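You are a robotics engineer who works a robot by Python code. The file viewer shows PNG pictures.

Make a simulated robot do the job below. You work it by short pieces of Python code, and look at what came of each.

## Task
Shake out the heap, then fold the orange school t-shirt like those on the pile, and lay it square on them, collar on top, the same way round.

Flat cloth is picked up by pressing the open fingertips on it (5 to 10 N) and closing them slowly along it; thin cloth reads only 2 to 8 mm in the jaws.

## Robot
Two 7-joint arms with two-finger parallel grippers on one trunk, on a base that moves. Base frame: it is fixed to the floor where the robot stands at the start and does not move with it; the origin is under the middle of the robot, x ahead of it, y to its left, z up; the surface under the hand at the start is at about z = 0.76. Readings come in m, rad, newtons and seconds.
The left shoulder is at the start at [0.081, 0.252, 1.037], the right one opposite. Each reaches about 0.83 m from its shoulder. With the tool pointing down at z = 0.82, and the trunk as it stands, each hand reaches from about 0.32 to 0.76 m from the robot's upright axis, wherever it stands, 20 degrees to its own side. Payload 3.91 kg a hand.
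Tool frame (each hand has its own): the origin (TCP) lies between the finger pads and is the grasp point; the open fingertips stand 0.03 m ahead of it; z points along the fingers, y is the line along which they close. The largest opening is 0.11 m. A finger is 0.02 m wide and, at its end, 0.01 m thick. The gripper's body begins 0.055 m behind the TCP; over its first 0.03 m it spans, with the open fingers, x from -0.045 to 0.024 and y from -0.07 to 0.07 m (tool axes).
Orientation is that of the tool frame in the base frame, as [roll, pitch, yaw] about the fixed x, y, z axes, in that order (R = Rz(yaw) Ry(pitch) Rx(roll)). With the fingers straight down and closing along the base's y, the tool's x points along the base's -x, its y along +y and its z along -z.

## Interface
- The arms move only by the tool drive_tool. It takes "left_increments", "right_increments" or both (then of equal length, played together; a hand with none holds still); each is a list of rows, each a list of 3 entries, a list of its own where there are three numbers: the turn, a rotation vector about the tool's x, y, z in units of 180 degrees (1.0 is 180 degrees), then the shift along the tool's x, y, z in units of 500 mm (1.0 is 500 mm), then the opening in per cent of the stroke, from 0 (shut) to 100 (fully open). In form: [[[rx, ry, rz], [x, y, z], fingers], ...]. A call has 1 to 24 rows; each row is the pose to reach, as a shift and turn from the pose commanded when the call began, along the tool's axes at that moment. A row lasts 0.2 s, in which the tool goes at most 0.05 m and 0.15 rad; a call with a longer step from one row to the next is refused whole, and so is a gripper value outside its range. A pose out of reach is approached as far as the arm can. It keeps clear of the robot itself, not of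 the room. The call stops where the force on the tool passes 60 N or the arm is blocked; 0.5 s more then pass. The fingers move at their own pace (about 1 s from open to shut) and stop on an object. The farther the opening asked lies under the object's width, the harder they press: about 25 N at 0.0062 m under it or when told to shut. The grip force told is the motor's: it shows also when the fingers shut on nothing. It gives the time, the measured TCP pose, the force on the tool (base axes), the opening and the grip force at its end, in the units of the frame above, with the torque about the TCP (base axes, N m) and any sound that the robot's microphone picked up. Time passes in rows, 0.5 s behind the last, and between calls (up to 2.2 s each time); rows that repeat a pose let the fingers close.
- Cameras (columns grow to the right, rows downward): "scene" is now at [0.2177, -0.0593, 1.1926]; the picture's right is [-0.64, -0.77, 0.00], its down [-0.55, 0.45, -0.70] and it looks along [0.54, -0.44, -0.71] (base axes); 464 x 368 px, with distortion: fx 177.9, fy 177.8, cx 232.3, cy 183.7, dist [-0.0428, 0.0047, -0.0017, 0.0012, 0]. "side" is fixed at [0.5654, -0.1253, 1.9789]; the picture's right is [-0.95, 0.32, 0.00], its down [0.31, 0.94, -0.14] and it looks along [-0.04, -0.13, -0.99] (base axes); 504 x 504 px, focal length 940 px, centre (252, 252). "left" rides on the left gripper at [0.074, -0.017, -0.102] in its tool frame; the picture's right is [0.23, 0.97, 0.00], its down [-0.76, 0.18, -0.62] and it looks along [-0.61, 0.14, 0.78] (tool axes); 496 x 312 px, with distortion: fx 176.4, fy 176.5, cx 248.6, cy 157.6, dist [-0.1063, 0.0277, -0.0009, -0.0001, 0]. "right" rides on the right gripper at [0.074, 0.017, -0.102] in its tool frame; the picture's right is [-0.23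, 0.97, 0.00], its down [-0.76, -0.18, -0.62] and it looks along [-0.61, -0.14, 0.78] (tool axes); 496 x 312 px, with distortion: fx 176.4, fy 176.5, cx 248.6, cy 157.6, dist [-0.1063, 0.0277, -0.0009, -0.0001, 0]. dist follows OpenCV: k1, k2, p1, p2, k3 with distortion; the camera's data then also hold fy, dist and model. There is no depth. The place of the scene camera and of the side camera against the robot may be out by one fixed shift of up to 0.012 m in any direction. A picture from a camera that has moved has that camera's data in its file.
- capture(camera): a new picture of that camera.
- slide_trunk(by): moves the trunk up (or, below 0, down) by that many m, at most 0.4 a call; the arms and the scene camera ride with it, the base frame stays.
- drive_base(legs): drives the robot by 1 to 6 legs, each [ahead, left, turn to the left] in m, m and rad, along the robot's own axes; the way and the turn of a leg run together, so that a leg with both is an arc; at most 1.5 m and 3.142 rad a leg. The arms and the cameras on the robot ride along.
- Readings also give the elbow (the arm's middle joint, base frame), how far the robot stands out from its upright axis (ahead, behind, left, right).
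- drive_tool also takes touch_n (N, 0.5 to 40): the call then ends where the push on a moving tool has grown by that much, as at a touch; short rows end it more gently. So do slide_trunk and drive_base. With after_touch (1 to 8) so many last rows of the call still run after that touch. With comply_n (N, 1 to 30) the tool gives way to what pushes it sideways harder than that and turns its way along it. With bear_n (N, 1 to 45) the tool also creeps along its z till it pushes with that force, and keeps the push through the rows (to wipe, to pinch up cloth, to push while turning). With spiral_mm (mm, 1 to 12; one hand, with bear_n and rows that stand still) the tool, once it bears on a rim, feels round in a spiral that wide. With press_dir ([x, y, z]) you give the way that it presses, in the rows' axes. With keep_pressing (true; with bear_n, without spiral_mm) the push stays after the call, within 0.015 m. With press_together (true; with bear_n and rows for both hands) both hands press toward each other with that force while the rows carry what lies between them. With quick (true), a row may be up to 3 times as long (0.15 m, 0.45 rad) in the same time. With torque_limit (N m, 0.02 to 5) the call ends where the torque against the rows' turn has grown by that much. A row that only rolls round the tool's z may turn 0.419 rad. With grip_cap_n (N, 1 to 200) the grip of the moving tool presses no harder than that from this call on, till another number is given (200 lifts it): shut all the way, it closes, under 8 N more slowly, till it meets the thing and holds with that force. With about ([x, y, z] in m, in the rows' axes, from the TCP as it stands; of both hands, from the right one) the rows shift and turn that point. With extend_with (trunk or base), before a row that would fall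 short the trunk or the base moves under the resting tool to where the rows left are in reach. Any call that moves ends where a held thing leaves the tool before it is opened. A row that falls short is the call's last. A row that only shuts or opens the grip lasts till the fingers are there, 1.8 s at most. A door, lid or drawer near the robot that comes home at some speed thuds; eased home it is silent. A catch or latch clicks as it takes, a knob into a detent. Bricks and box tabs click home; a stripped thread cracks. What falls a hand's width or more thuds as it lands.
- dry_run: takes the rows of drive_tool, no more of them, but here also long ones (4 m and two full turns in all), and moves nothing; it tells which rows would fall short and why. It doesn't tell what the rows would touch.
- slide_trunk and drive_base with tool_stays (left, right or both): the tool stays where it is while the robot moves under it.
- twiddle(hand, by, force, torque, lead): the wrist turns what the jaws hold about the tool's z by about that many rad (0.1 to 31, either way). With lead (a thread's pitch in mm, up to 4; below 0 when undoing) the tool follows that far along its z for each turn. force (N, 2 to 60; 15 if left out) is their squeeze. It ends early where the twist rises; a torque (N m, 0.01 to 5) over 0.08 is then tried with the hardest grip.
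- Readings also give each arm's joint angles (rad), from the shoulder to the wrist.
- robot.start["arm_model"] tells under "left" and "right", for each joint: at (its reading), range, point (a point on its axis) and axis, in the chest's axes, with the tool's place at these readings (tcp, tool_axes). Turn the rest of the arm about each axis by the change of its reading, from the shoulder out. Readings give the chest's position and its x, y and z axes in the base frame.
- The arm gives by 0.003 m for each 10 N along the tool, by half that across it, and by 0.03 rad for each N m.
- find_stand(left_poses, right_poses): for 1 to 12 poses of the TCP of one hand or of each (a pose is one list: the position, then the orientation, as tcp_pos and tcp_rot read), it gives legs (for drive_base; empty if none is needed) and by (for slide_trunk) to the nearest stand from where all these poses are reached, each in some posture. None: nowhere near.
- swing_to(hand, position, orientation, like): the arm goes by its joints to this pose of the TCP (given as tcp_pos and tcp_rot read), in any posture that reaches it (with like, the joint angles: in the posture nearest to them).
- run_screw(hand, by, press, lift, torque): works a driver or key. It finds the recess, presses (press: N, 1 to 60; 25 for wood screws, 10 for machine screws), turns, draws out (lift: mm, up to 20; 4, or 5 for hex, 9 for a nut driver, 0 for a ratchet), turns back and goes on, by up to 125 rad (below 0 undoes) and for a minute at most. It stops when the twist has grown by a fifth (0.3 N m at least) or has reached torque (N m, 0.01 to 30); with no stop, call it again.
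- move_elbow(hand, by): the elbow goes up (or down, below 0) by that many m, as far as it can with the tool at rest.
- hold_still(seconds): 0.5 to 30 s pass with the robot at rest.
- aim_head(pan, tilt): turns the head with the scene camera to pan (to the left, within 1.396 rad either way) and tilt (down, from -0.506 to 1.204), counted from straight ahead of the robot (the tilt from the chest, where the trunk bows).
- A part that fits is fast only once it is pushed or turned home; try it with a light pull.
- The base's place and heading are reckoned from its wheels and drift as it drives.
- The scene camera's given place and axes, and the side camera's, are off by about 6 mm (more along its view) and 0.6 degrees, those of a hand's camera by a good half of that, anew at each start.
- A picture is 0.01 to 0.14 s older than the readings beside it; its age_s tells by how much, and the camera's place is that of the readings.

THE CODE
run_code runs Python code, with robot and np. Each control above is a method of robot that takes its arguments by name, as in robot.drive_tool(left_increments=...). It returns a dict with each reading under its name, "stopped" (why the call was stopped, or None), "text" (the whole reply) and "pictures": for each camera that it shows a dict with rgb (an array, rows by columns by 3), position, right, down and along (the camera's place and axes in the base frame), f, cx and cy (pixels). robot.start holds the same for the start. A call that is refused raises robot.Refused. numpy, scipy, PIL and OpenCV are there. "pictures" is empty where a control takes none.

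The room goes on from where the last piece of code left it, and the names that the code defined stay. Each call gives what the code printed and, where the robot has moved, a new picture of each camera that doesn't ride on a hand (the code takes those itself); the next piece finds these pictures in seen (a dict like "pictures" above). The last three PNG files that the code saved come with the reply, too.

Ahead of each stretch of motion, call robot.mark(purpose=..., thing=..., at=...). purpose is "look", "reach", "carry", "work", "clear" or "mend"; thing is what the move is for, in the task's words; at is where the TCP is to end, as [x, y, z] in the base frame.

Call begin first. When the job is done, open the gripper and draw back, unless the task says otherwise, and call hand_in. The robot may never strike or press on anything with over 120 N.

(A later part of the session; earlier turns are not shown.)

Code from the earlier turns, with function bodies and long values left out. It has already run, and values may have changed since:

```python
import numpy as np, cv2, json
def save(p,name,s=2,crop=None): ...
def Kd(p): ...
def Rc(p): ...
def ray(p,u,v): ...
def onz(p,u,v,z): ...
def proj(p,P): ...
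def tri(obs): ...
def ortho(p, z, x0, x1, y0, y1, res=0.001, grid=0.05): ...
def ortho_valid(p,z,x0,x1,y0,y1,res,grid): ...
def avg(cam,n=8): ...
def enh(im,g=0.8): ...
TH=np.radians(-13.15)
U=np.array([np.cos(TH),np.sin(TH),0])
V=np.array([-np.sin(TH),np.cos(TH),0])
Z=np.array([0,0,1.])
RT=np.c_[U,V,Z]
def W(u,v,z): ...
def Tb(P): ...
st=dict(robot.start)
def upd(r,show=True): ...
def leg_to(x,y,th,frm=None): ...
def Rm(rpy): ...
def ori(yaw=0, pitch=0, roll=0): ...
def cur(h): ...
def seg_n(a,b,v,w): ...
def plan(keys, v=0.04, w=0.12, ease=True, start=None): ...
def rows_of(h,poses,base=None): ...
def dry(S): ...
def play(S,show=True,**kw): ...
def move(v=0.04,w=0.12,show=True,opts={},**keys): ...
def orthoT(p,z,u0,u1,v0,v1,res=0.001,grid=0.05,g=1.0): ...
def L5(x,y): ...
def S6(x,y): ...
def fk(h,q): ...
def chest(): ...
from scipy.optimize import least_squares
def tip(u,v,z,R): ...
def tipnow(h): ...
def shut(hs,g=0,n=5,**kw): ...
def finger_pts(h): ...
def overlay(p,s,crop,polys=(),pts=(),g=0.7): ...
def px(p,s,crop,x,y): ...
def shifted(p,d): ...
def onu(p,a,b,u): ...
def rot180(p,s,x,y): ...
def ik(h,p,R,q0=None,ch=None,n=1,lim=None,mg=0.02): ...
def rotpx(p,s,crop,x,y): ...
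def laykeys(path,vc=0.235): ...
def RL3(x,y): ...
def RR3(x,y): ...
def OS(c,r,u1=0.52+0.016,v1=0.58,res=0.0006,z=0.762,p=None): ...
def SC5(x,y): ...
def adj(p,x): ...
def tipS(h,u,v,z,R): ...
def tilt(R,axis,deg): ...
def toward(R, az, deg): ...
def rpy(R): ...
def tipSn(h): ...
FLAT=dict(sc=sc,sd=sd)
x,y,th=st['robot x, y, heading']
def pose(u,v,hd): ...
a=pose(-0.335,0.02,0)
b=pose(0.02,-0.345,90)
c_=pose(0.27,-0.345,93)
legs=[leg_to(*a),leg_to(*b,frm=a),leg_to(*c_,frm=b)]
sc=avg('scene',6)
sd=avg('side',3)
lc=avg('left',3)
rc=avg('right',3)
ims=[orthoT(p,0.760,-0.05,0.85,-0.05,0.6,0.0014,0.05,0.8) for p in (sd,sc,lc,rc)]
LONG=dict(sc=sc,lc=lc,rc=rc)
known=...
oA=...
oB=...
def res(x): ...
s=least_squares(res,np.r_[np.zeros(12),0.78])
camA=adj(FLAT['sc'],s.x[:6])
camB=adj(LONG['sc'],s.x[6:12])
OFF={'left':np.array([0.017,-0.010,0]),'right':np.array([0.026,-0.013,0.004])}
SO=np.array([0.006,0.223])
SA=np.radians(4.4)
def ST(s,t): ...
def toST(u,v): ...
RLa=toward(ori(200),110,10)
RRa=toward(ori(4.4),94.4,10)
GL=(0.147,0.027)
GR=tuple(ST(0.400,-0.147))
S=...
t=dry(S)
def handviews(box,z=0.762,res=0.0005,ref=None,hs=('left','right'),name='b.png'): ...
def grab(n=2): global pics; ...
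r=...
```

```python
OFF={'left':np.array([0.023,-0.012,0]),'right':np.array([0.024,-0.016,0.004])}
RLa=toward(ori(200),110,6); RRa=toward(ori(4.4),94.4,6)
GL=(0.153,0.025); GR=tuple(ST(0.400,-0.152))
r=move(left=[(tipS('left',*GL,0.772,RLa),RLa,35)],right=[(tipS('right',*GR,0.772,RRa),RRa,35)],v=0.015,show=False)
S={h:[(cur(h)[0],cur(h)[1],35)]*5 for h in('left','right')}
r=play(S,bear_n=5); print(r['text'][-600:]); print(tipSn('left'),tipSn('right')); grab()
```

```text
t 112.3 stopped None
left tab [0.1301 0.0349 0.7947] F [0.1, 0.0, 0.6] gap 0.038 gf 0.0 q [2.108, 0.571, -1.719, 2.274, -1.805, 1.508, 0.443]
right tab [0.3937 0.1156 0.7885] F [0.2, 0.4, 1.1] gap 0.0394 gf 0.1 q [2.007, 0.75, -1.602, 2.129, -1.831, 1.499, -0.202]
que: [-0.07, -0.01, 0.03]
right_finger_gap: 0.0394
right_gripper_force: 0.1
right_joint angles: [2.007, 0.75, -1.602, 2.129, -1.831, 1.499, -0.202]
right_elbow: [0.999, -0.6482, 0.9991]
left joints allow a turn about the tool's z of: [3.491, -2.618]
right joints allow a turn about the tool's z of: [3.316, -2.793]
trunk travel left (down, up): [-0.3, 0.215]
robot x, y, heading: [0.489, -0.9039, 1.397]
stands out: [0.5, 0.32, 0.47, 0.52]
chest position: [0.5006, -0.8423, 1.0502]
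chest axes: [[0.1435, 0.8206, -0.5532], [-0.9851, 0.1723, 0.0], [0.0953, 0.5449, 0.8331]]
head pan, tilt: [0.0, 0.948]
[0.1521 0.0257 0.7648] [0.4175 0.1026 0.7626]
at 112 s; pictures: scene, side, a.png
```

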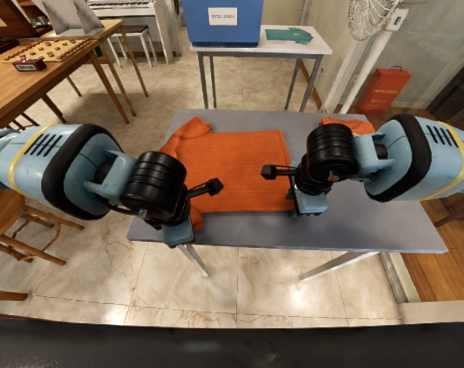

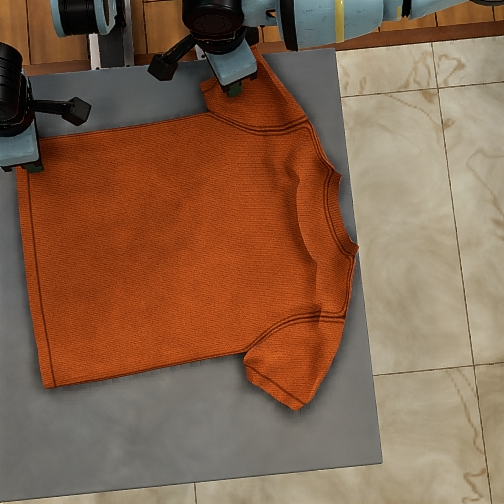

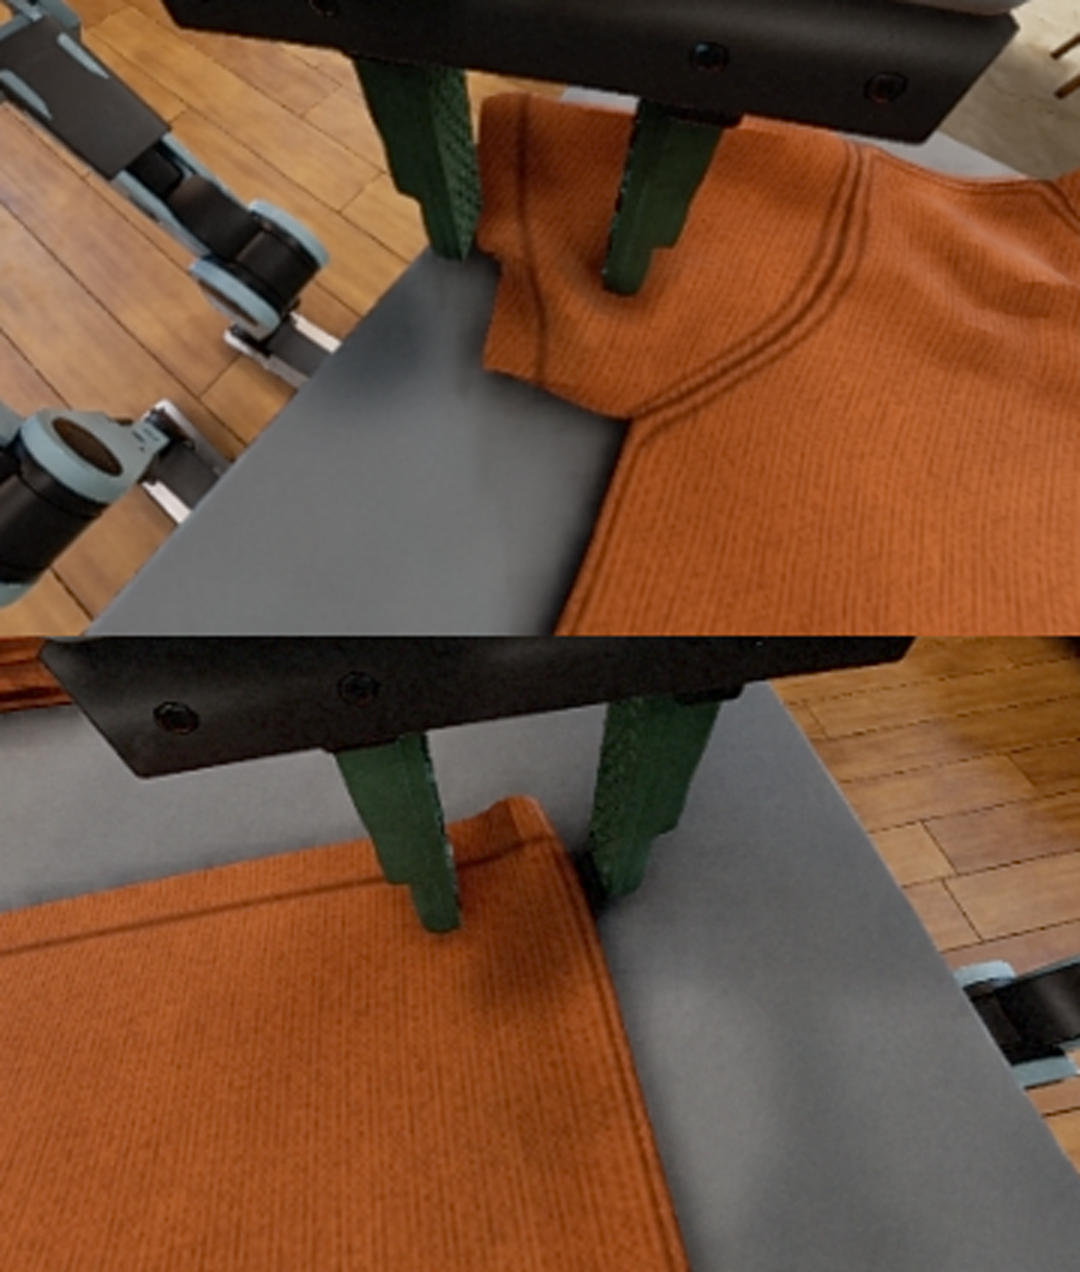

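```python
def azv(a): return np.cos(np.radians(a))*U+np.sin(np.radians(a))*V
def pinch(az,g0,dz=0.002,bear=5,frac=1.0,n=5,pre=2):
    S={}
    for h,a in az.items():
        p,R=cur(h); L=[(p,R,g0)]*pre
        tot=(g0/100*0.11-0.003)/2*frac
        for i in range(1,n+1):
            f=i/n; L.append((p+azv(a)*tot*f-dz*f*Z,R,g0*(1-f)))
        L.append(L[-1]); S[h]=L
    return play(S,bear_n=bear) if bear else play(S)
r=pinch({'left':110,'right':94.4},35); print(tipSn('left'),tipSn('right')); grab()
```

```text
t 114.1 stopped None
left tab [0.1241 0.0512 0.7921] F [0.4, -0.9, 3.4] gap 0.0056 gf 2.8 q [2.105, 0.588, -1.716, 2.225, -1.803, 1.496, 0.38]
right tab [0.3917 0.1334 0.787 ] F [0.2, -0.8, 4.6] gap 0.0063 gf 2.8 q [2.005, 0.733, -1.595, 2.066, -1.833, 1.489, -0.246]
[0.1461 0.0419 0.7622] [0.4155 0.1206 0.7612]
at 114 s; pictures: scene, side, a.png
```

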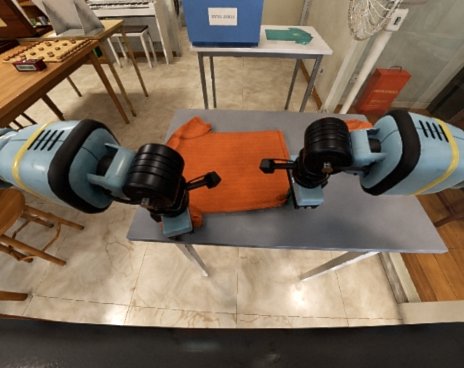

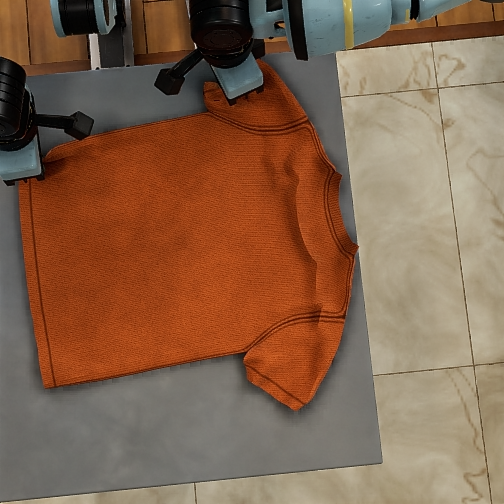

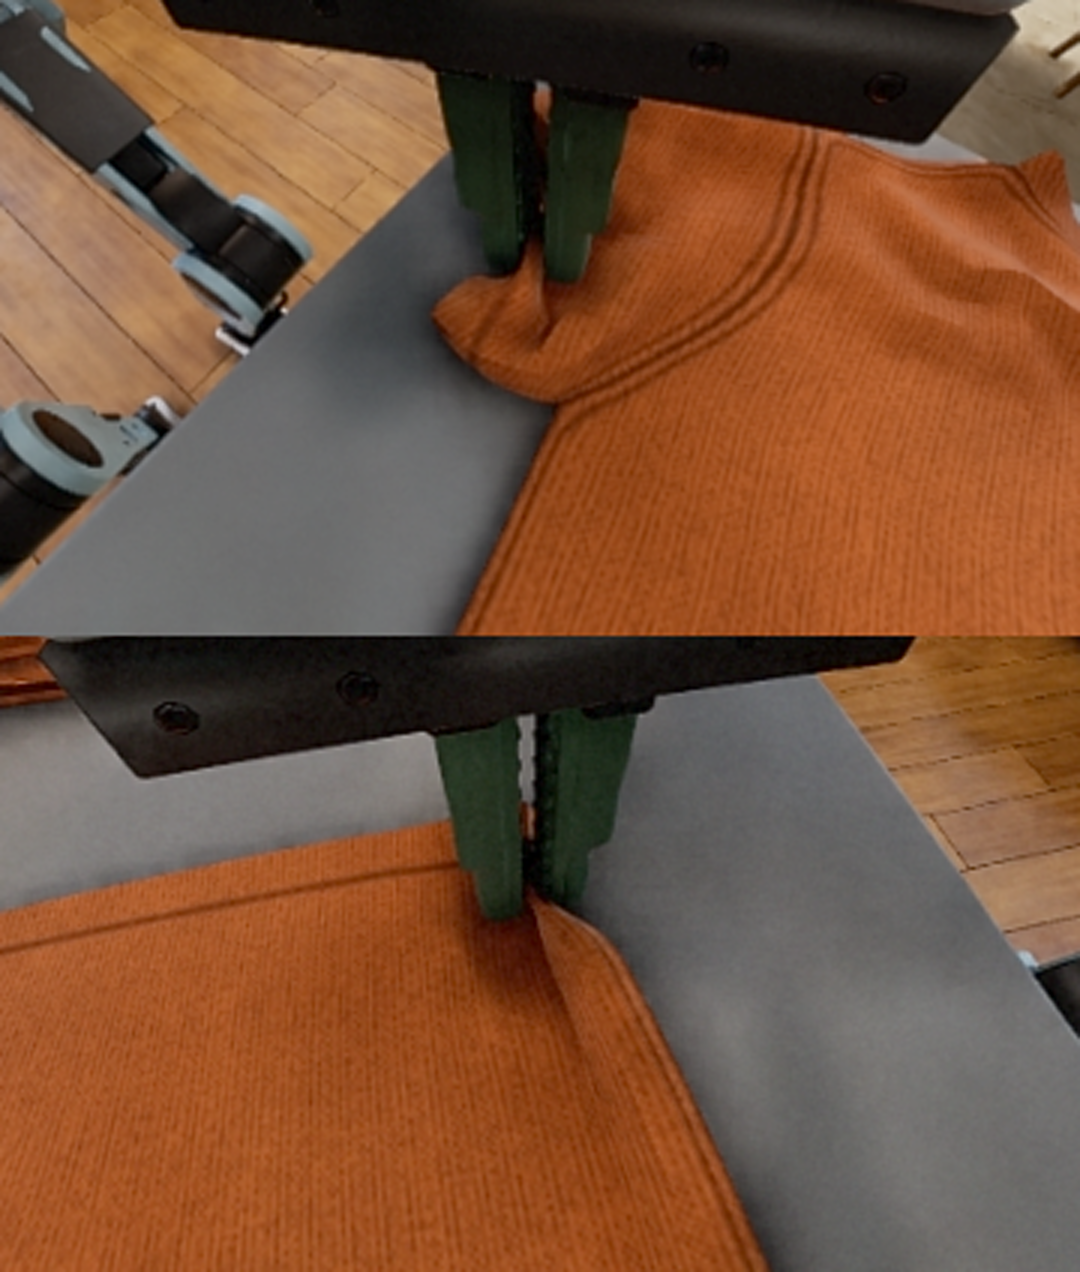

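```python
def foldpath(spec,n=12,hf=0.92,zend=0.772):
    # spec[h]=(s0,t0,s1,t1,yaw0,yaw1,tilt0,tilt1); tilt>0: fingers point to +t
    S={}
    for h,(s0,t0,s1,t1,y0,y1,a0,a1) in spec.items():
        z0=tipSn(h)[2]; L=[]; Rr=abs(t1-t0)/2
        for i in range(1,n+1):
            x=i/n; f=0.5*x+0.5*(3*x*x-2*x**3); ang=np.pi*f; g=(1-np.cos(ang))/2
            u,v=ST(s0+(s1-s0)*g,t0+(t1-t0)*g); z=z0+(zend-z0)*g+hf*Rr*np.sin(ang)
            yaw=y0+(y1-y0)*f; R=ori(yaw); az=(yaw+90)%180
            R=toward(R,az,a0+(a1-a0)*f)
            L.append((tipS(h,u,v,z,R),R,0))
        S[h]=L
    return S
sl,tl=toST(*tipSn('left')[:2]); sr,tr=toST(*tipSn('right')[:2]); print(sl,tl,sr,tr)
S=foldpath({'left':(sl,tl,sl,-(0.182+tl),200,172,6,-18),'right':(sr,tr,sr,-(0.182+tr),4.4,4.4,6,-22)},n=13,zend=0.774)
t=dry(S); print(t)
if 'short' not in t:
    robot.mark(purpose='work',thing='fold the near side of the t-shirt over',at=list(S['left'][-1][0]))
    r=play(S); grab(); sc=avg('scene',2); sd=avg('side',2)
    save(orthoT(sd,0.765,-0.05,0.52,-0.03,0.58,0.0006,0.05,0.8),'b.png',1); save(enh(sc['rgb'],0.75),'c.png',5,(110,90,360,260))
```

```text
0.1257712524834512 -0.19130123926915416 0.4004678106543186 -0.13351519768515427
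every row is in reach
t 117.2 stopped None
left tab [0.109  0.2637 0.8021] F [0.3, -0.3, 0.2] gap 0.0038 gf 25.5 q [2.086, 0.162, -1.628, 0.857, -1.433, 1.745, -1.065]
right tab [0.3846 0.2323 0.796 ] F [0.1, 0.6, 0.2] gap 0.0025 gf 25.1 q [2.019, 0.396, -1.539, 1.178, -1.41, 1.78, -0.785]
at 117 s; pictures: scene, side, a.png, b.png, c.png
```

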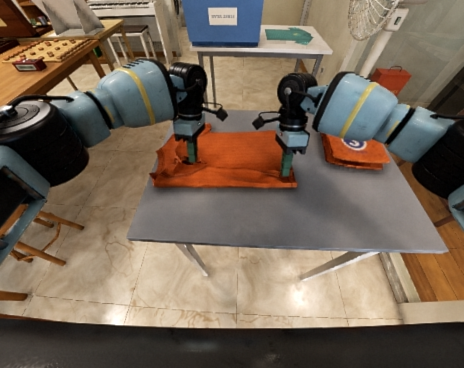

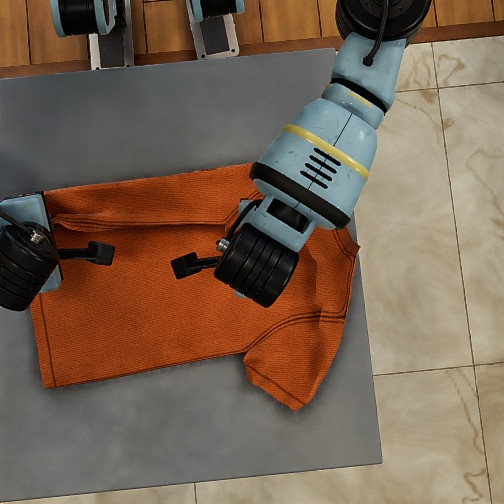

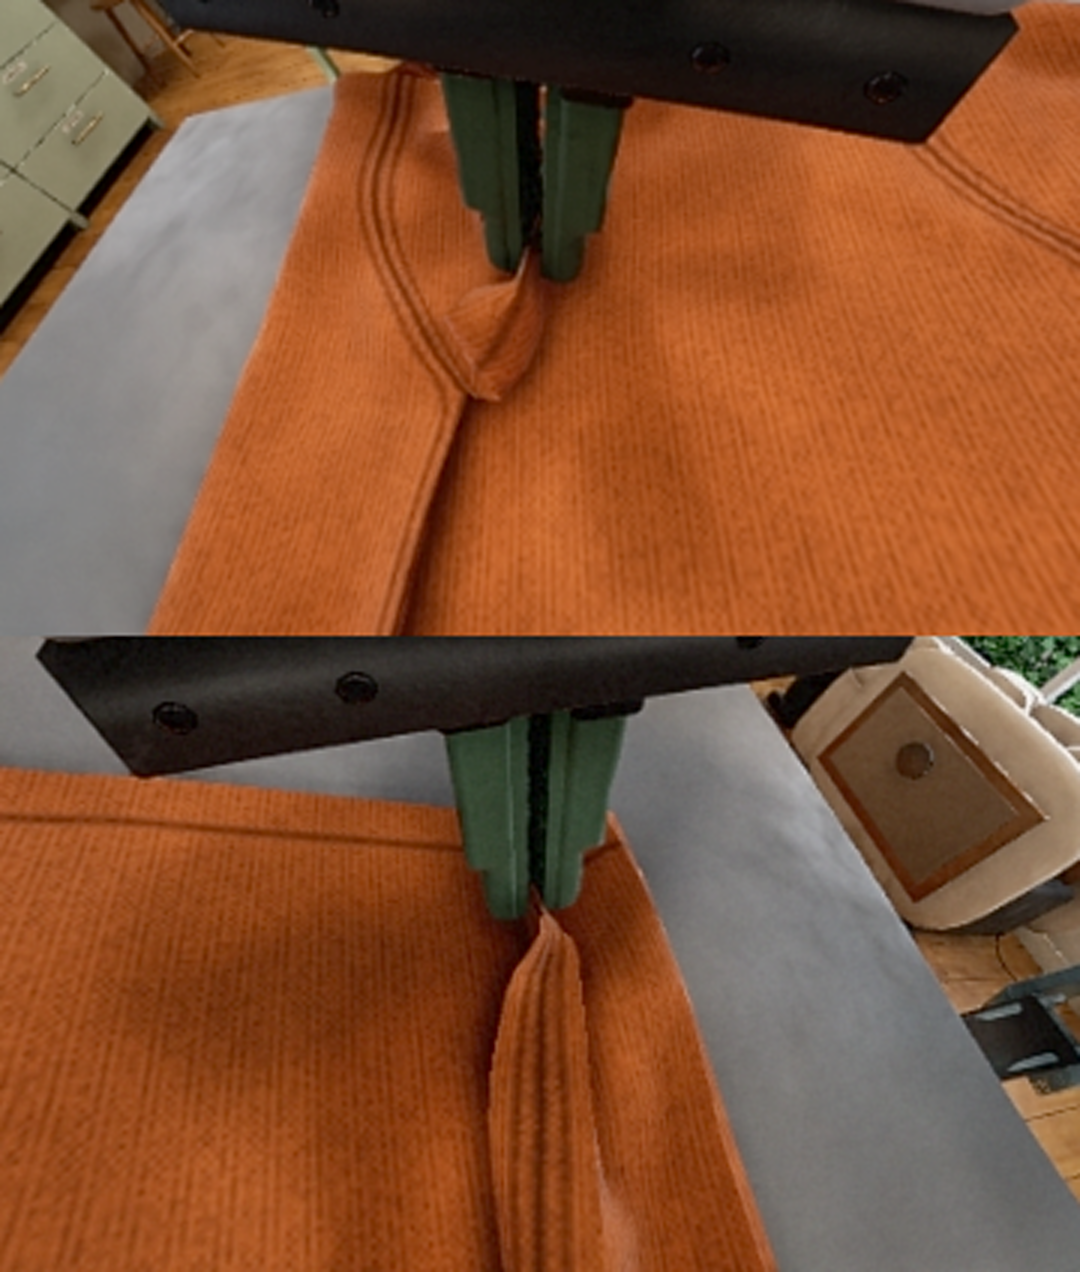

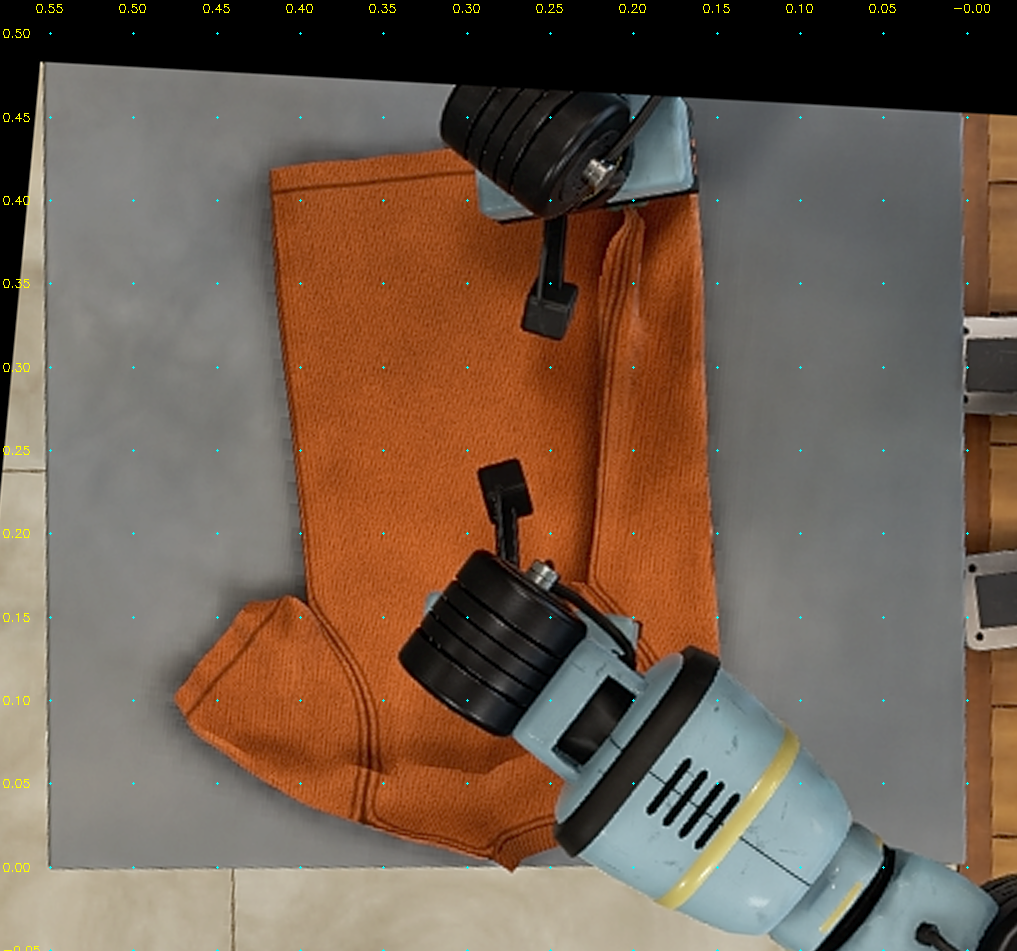

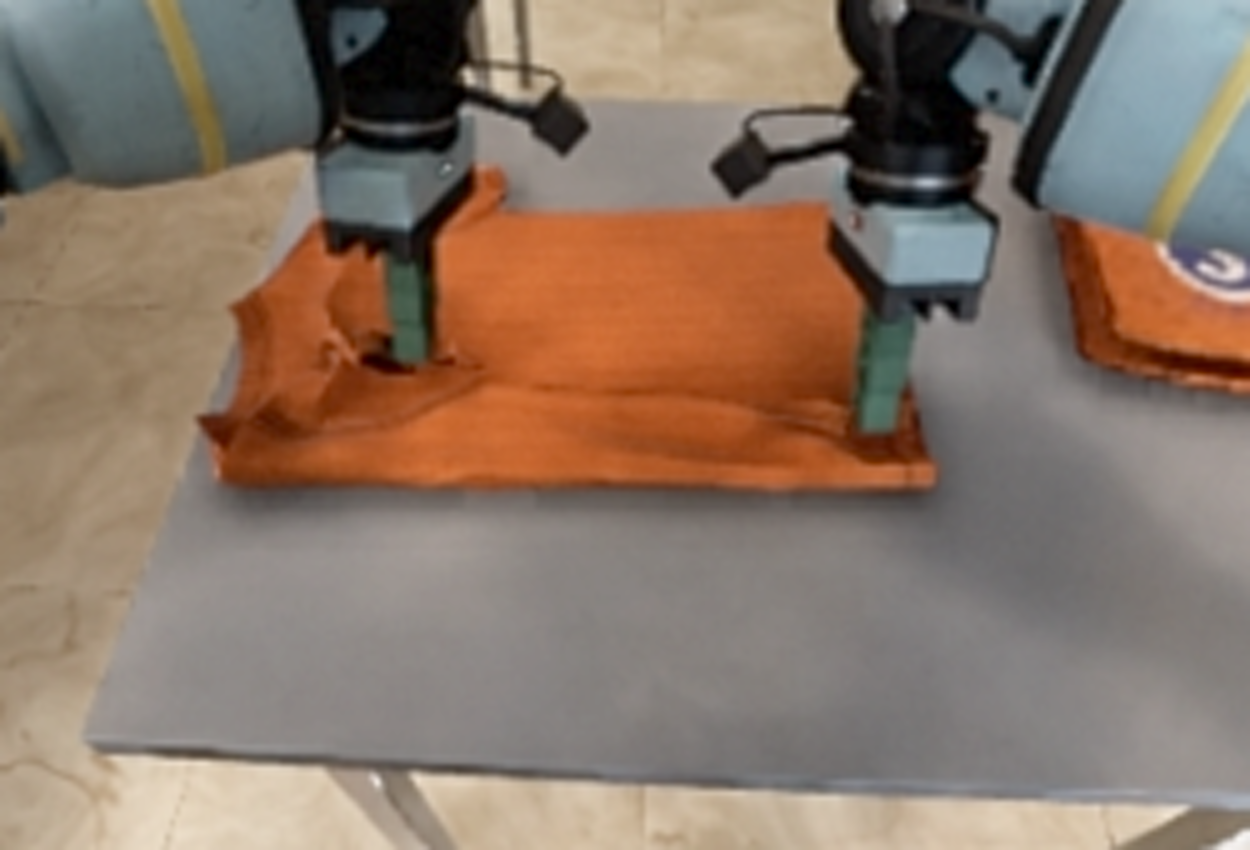

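```python
pl,Rl=cur('left'); pr,Rr=cur('right')
dT=azv(94.4)
def rel(p,R,d):
    return [(p+d*0.004,R,12),(p+d*0.010,R,24),(p+d*0.016,R,35),(p+d*0.026+0.001*Z,R,35),(p+d*0.038+0.004*Z,R,35),(p+d*0.046+0.015*Z,R,35)]
S={'left':rel(pl,Rl,dT),'right':rel(pr,Rr,dT)}
RLu=ori(165); RRu=ori(4.4)
S2=plan({'left':[(tipS('left',0.08,0.30,0.86,RLu),RLu,35),(tipS('left',0.03,0.30,0.91,RLu),RLu,35)],'right':[(tipS('right',0.43,0.27,0.86,RRu),RRu,35),(tipS('right',0.47,0.28,0.91,RRu),RRu,35)]},start={h:S[h][-1] for h in S})
S={h:S[h]+[(p,R,35) for p,R,g in S2[h]] for h in S}
t=dry(S); print(len(S['left']),t)
if 'short' not in t:
    robot.mark(purpose='clear',thing='near side of the t-shirt',at=list(S['left'][-1][0]))
    r=play(S); grab(); sc=avg('scene',2); sd=avg('side',2)
    save(orthoT(sd,0.765,-0.05,0.52,-0.03,0.58,0.0006,0.05,0.8),'b.png',1); save(enh(sc['rgb'],0.75),'c.png',5,(110,90,360,260))
```

```text
12 left hand would fall short: row 6 (row 6: the arm is stretched; short by 0.013 m and 0.0 rad; another posture of the arm reaches the last pose; with extend_with the robot looks for a place from which the rows are in reach)
at 117 s; pictures: scene, side
```

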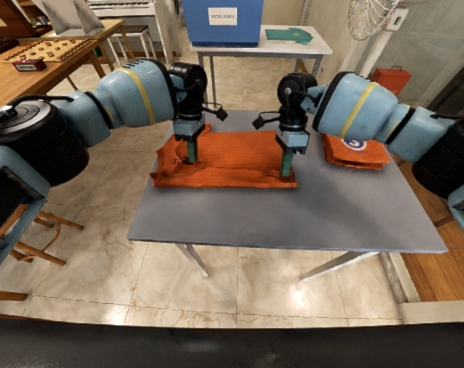

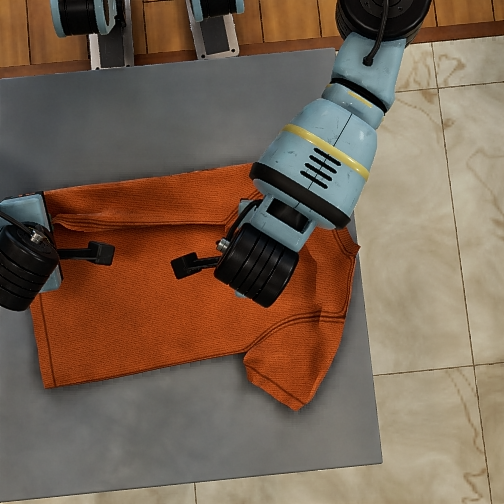

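```python
def relpath(h,yaw,a0,a1,sgn,steps=((0.004,0,12),(0.010,0,24),(0.016,0,35),(0.026,0.001,35),(0.038,0.004,35),(0.046,0.015,35))):
    p0=tipSn(h); az=(yaw+90)%180; d=sgn*np.array([np.cos(np.radians(az)),np.sin(np.radians(az)),0]); L=[]
    for i,(a,z,g) in enumerate(steps):
        R=toward(ori(yaw),az,a0+(a1-a0)*(i+1)/len(steps)); q=p0+d*a+[0,0,z]; L.append((tipS(h,*q,R),R,g))
    return L
S={'left':relpath('left',172,-18,-4,1),'right':relpath('right',4.4,-22,-6,1)}
S2=plan({'left':[(tipS('left',0.08,0.30,0.86,RLu),RLu,35),(tipS('left',0.03,0.30,0.91,RLu),RLu,35)],'right':[(tipS('right',0.43,0.27,0.86,RRu),RRu,35),(tipS('right',0.47,0.28,0.91,RRu),RRu,35)]},start={h:S[h][-1] for h in S})
S={h:S[h]+[(p,R,35) for p,R,g in S2[h]] for h in S}
t=dry(S); print(len(S['left']),t)
if 'short' not in t:
    robot.mark(purpose='clear',thing='near side of the t-shirt',at=list(S['left'][-1][0]))
    r=play(S); grab(); sc=avg('scene',2); sd=avg('side',2)
    save(orthoT(sd,0.765,-0.05,0.52,-0.03,0.58,0.0006,0.05,0.8),'b.png',1); save(enh(sc['rgb'],0.75),'c.png',5,(110,90,360,260))
```

```text
12 every row is in reach
t 120.2 stopped None
left tab [0.0067 0.313  0.9398] F [0.2, -0.1, 0.0] gap 0.0389 gf 0.1 q [2.302, 0.407, -1.552, 0.983, -1.501, 1.712, -1.302]
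right tab [0.4457 0.2973 0.9356] F [0.0, 0.4, 0.0] gap 0.0389 gf 0.0 q [2.248, 0.55, -1.456, 1.267, -1.546, 1.754, -0.869]
at 120 s; pictures: scene, side, a.png, b.png, c.png
```

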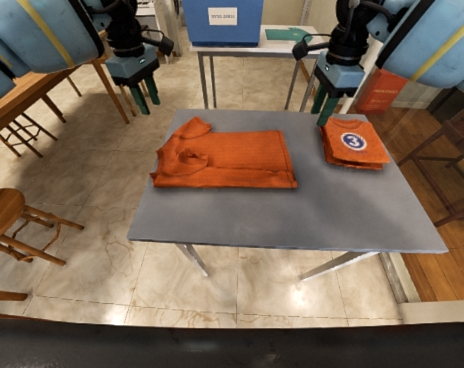

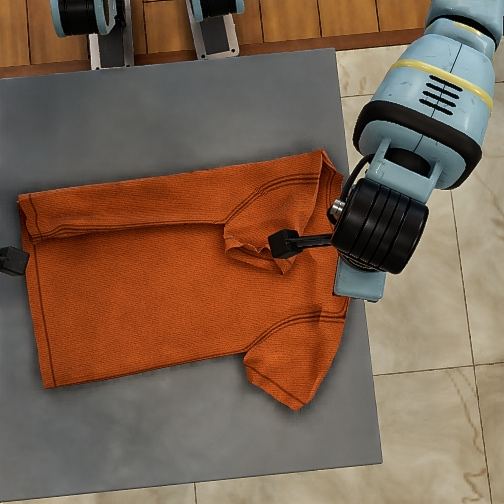

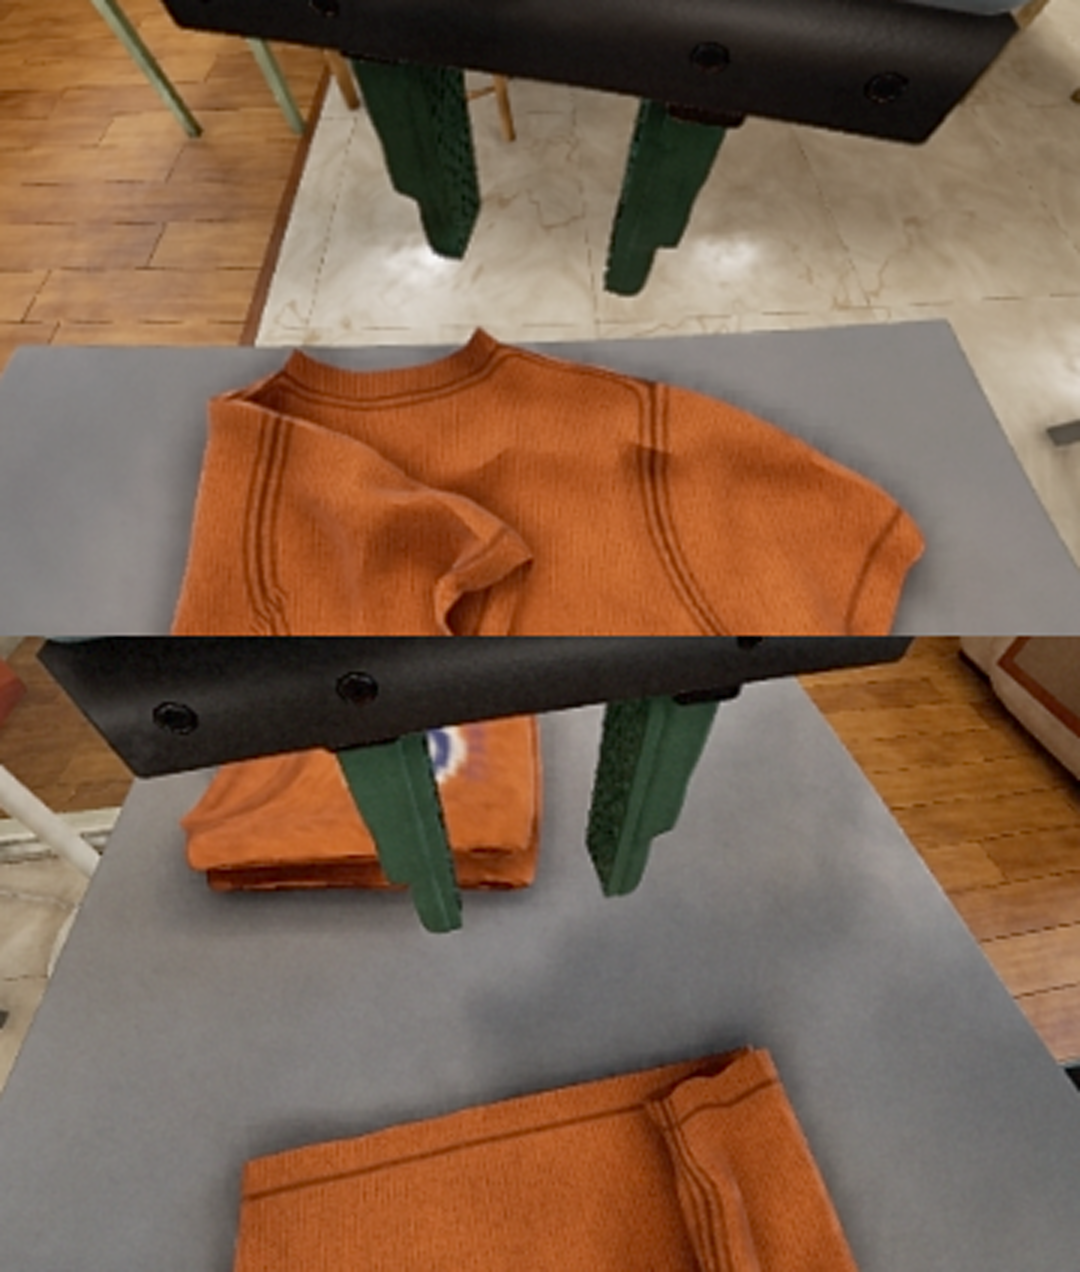

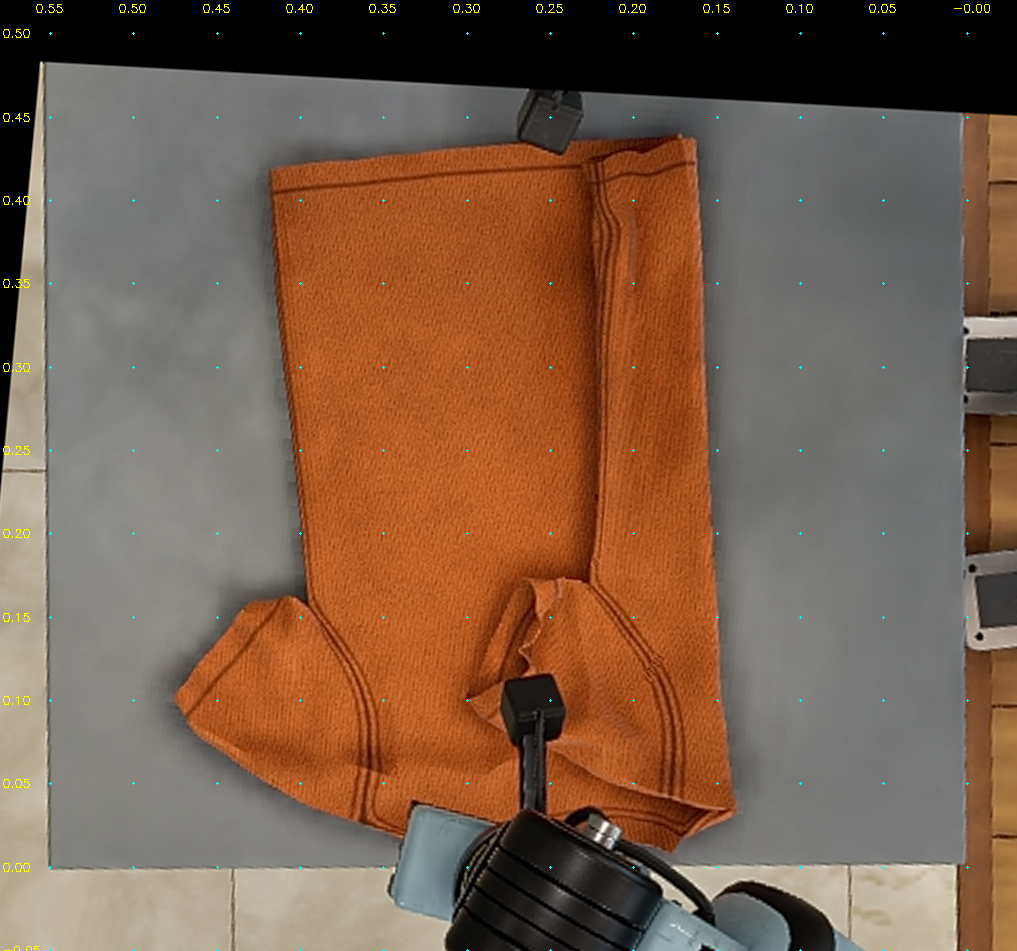

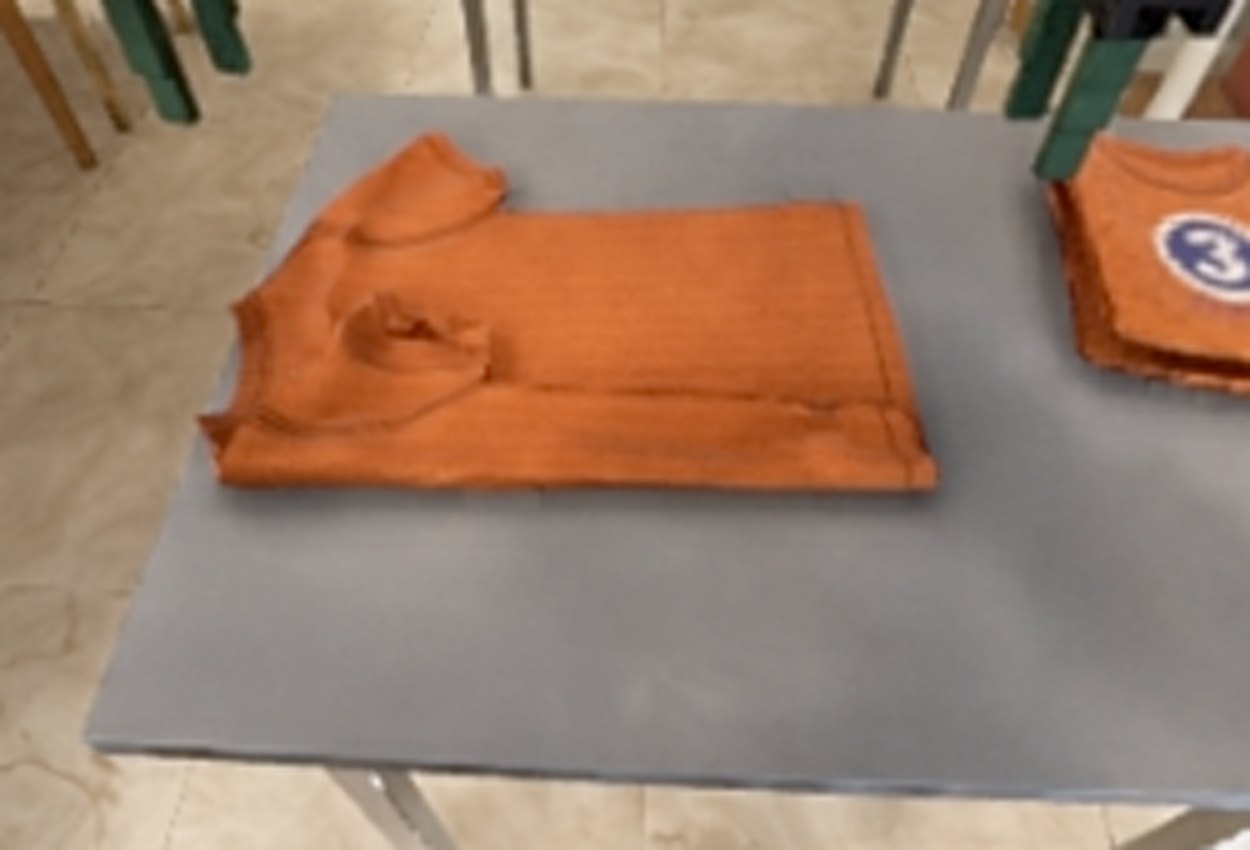

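```python
REF=sd
robot.mark(purpose='reach',thing='far cuff and hem corner of the t-shirt',at=list(W(0.10,0.46,0.79)))
r=upd(robot.drive_base(legs=[[0.155,0.0,0.0]])); print(Tb(list(r['robot x, y, heading'][:2])+[0]))
RLa=toward(ori(162),72,-6); RRa=toward(ori(4.4),94.4,-6)
GL=(0.1186,0.4485); GR=tuple(ST(0.398,0.151)); print(GR)
S=plan({'left':[(tipS('left',*GL,0.815,RLa),RLa,35)],'right':[(tipS('right',*GR,0.815,RRa),RRa,35)]})
t=dry(S); print(len(S['left']),t)
if 'short' not in t:
    r=play(S); grab(3)
    handviews({'left':(0.02,0.22,0.32,0.52),'right':(0.30,0.50,0.3,0.5)},res=0.0004,ref=REF)
```

```text
t 125.9 stopped stopped in leg 1: the robot was blocked (the scanner: something stands in the base's way); the commanded pose is now the measured one
left tab [-0.0012  0.4441  0.9395] F [0.2, -0.2, 0.2] gap 0.0389 gf 0.0 q [2.302, 0.407, -1.552, 0.984, -1.501, 1.712, -1.3]
right tab [0.437  0.4285 0.9356] F [0.1, 0.5, 0.2] gap 0.0389 gf 0.1 q [2.25, 0.552, -1.456, 1.269, -1.546, 1.754, -0.867]
[ 0.2527 -0.207   0.    ]
(np.float64(0.39124242213916466), np.float64(0.40408913878073877))
5 every row is in reach
t 127.6 stopped None
left tab [0.0964 0.4637 0.8451] F [0.1, -0.2, 0.0] gap 0.0389 gf 0.1 q [2.157, 0.031, -1.599, 0.546, -1.532, 1.656, -1.421]
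right tab [0.3669 0.4233 0.841 ] F [0.1, 0.3, 0.3] gap 0.0389 gf 0.0 q [2.103, 0.37, -1.501, 1.141, -1.566, 1.676, -0.812]
at 128 s; pictures: scene, side, a.png, b.png
```

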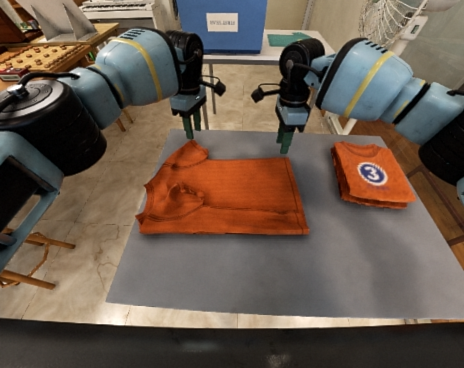

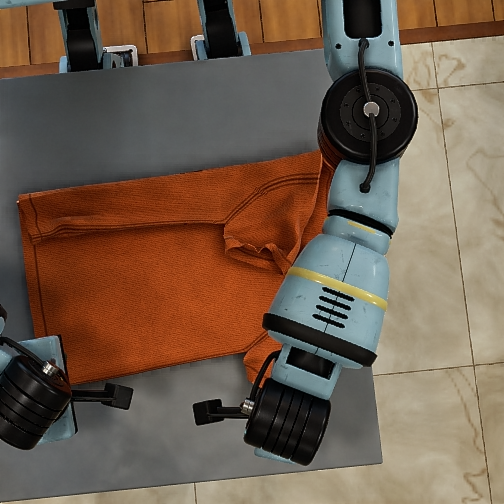

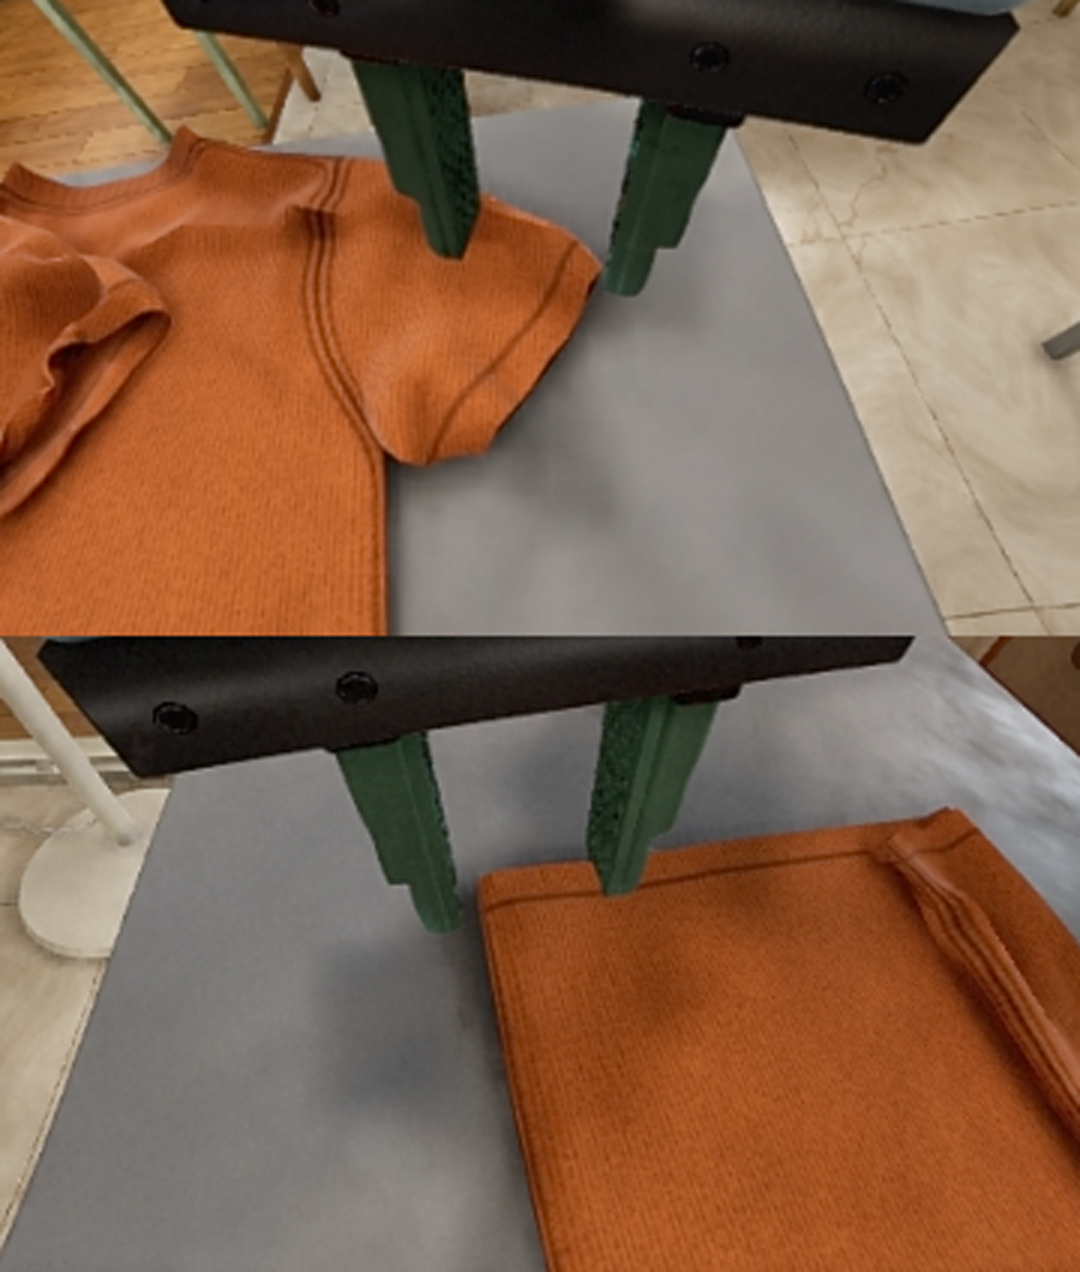

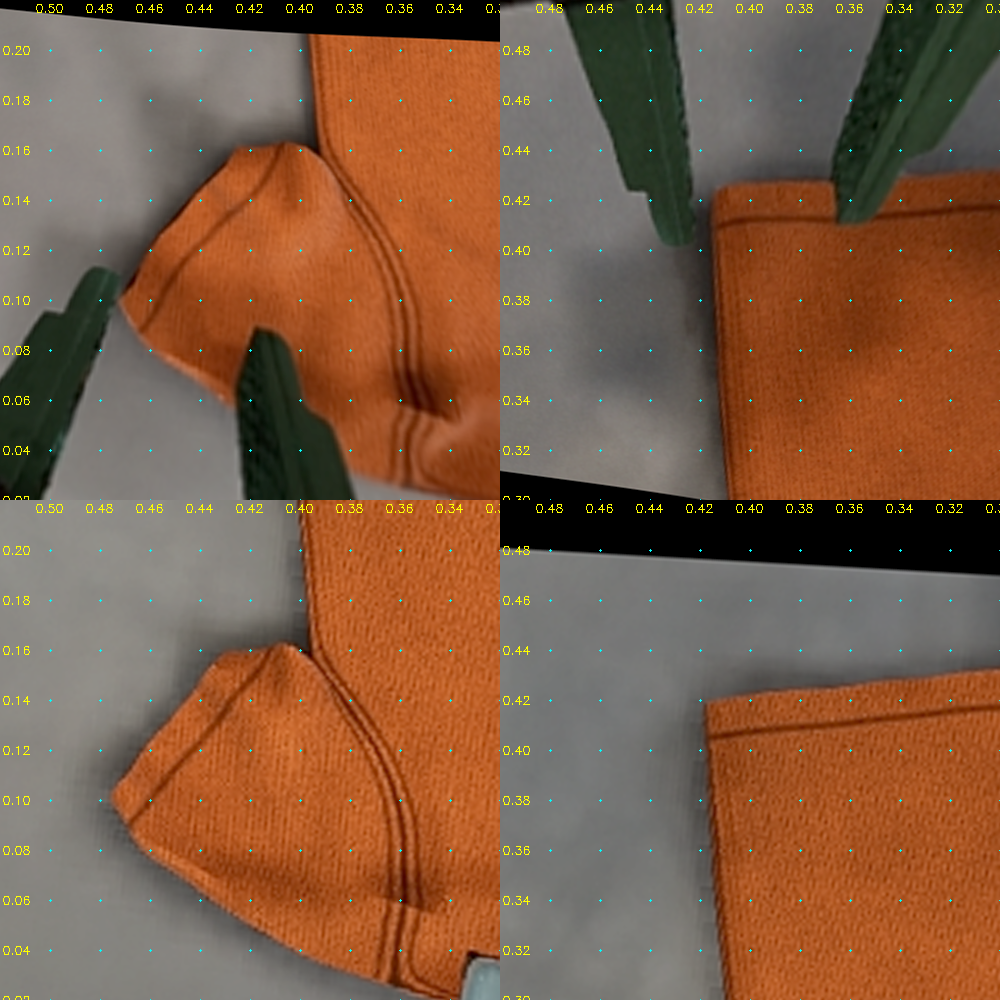

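```python
OFF={'left':np.array([0.023,-0.009,0]),'right':np.array([0.020,-0.013,0.004])}
GL=(0.1186,0.447)
S=plan({'left':[(tipS('left',*GL,0.769,RLa),RLa,35)],'right':[(tipS('right',*GR,0.769,RRa),RRa,35)]},v=0.015)
print(dry({h:S[h]+[(S[h][-1][0]-0.01*Z,S[h][-1][1],35)] for h in S}))
r=play(S,show=False)
r=pinch({'left':252,'right':274.4},35,pre=6); print(tipSn('left'),tipSn('right')); grab()
```

```text
every row is in reach
t 131.9 stopped None
left tab [0.0908 0.4406 0.7912] F [1.0, 0.8, 4.5] gap 0.0031 gf 25.1 q [2.075, 0.157, -1.618, 0.798, -1.555, 1.576, -1.304]
right tab [0.3722 0.402  0.7864] F [0.3, 1.4, 4.6] gap 0.0025 gf 22.7 q [2.012, 0.435, -1.525, 1.267, -1.614, 1.58, -0.763]
[0.1129 0.4285 0.7614] [0.3922 0.3861 0.7605]
at 132 s; pictures: scene, side, a.png
```

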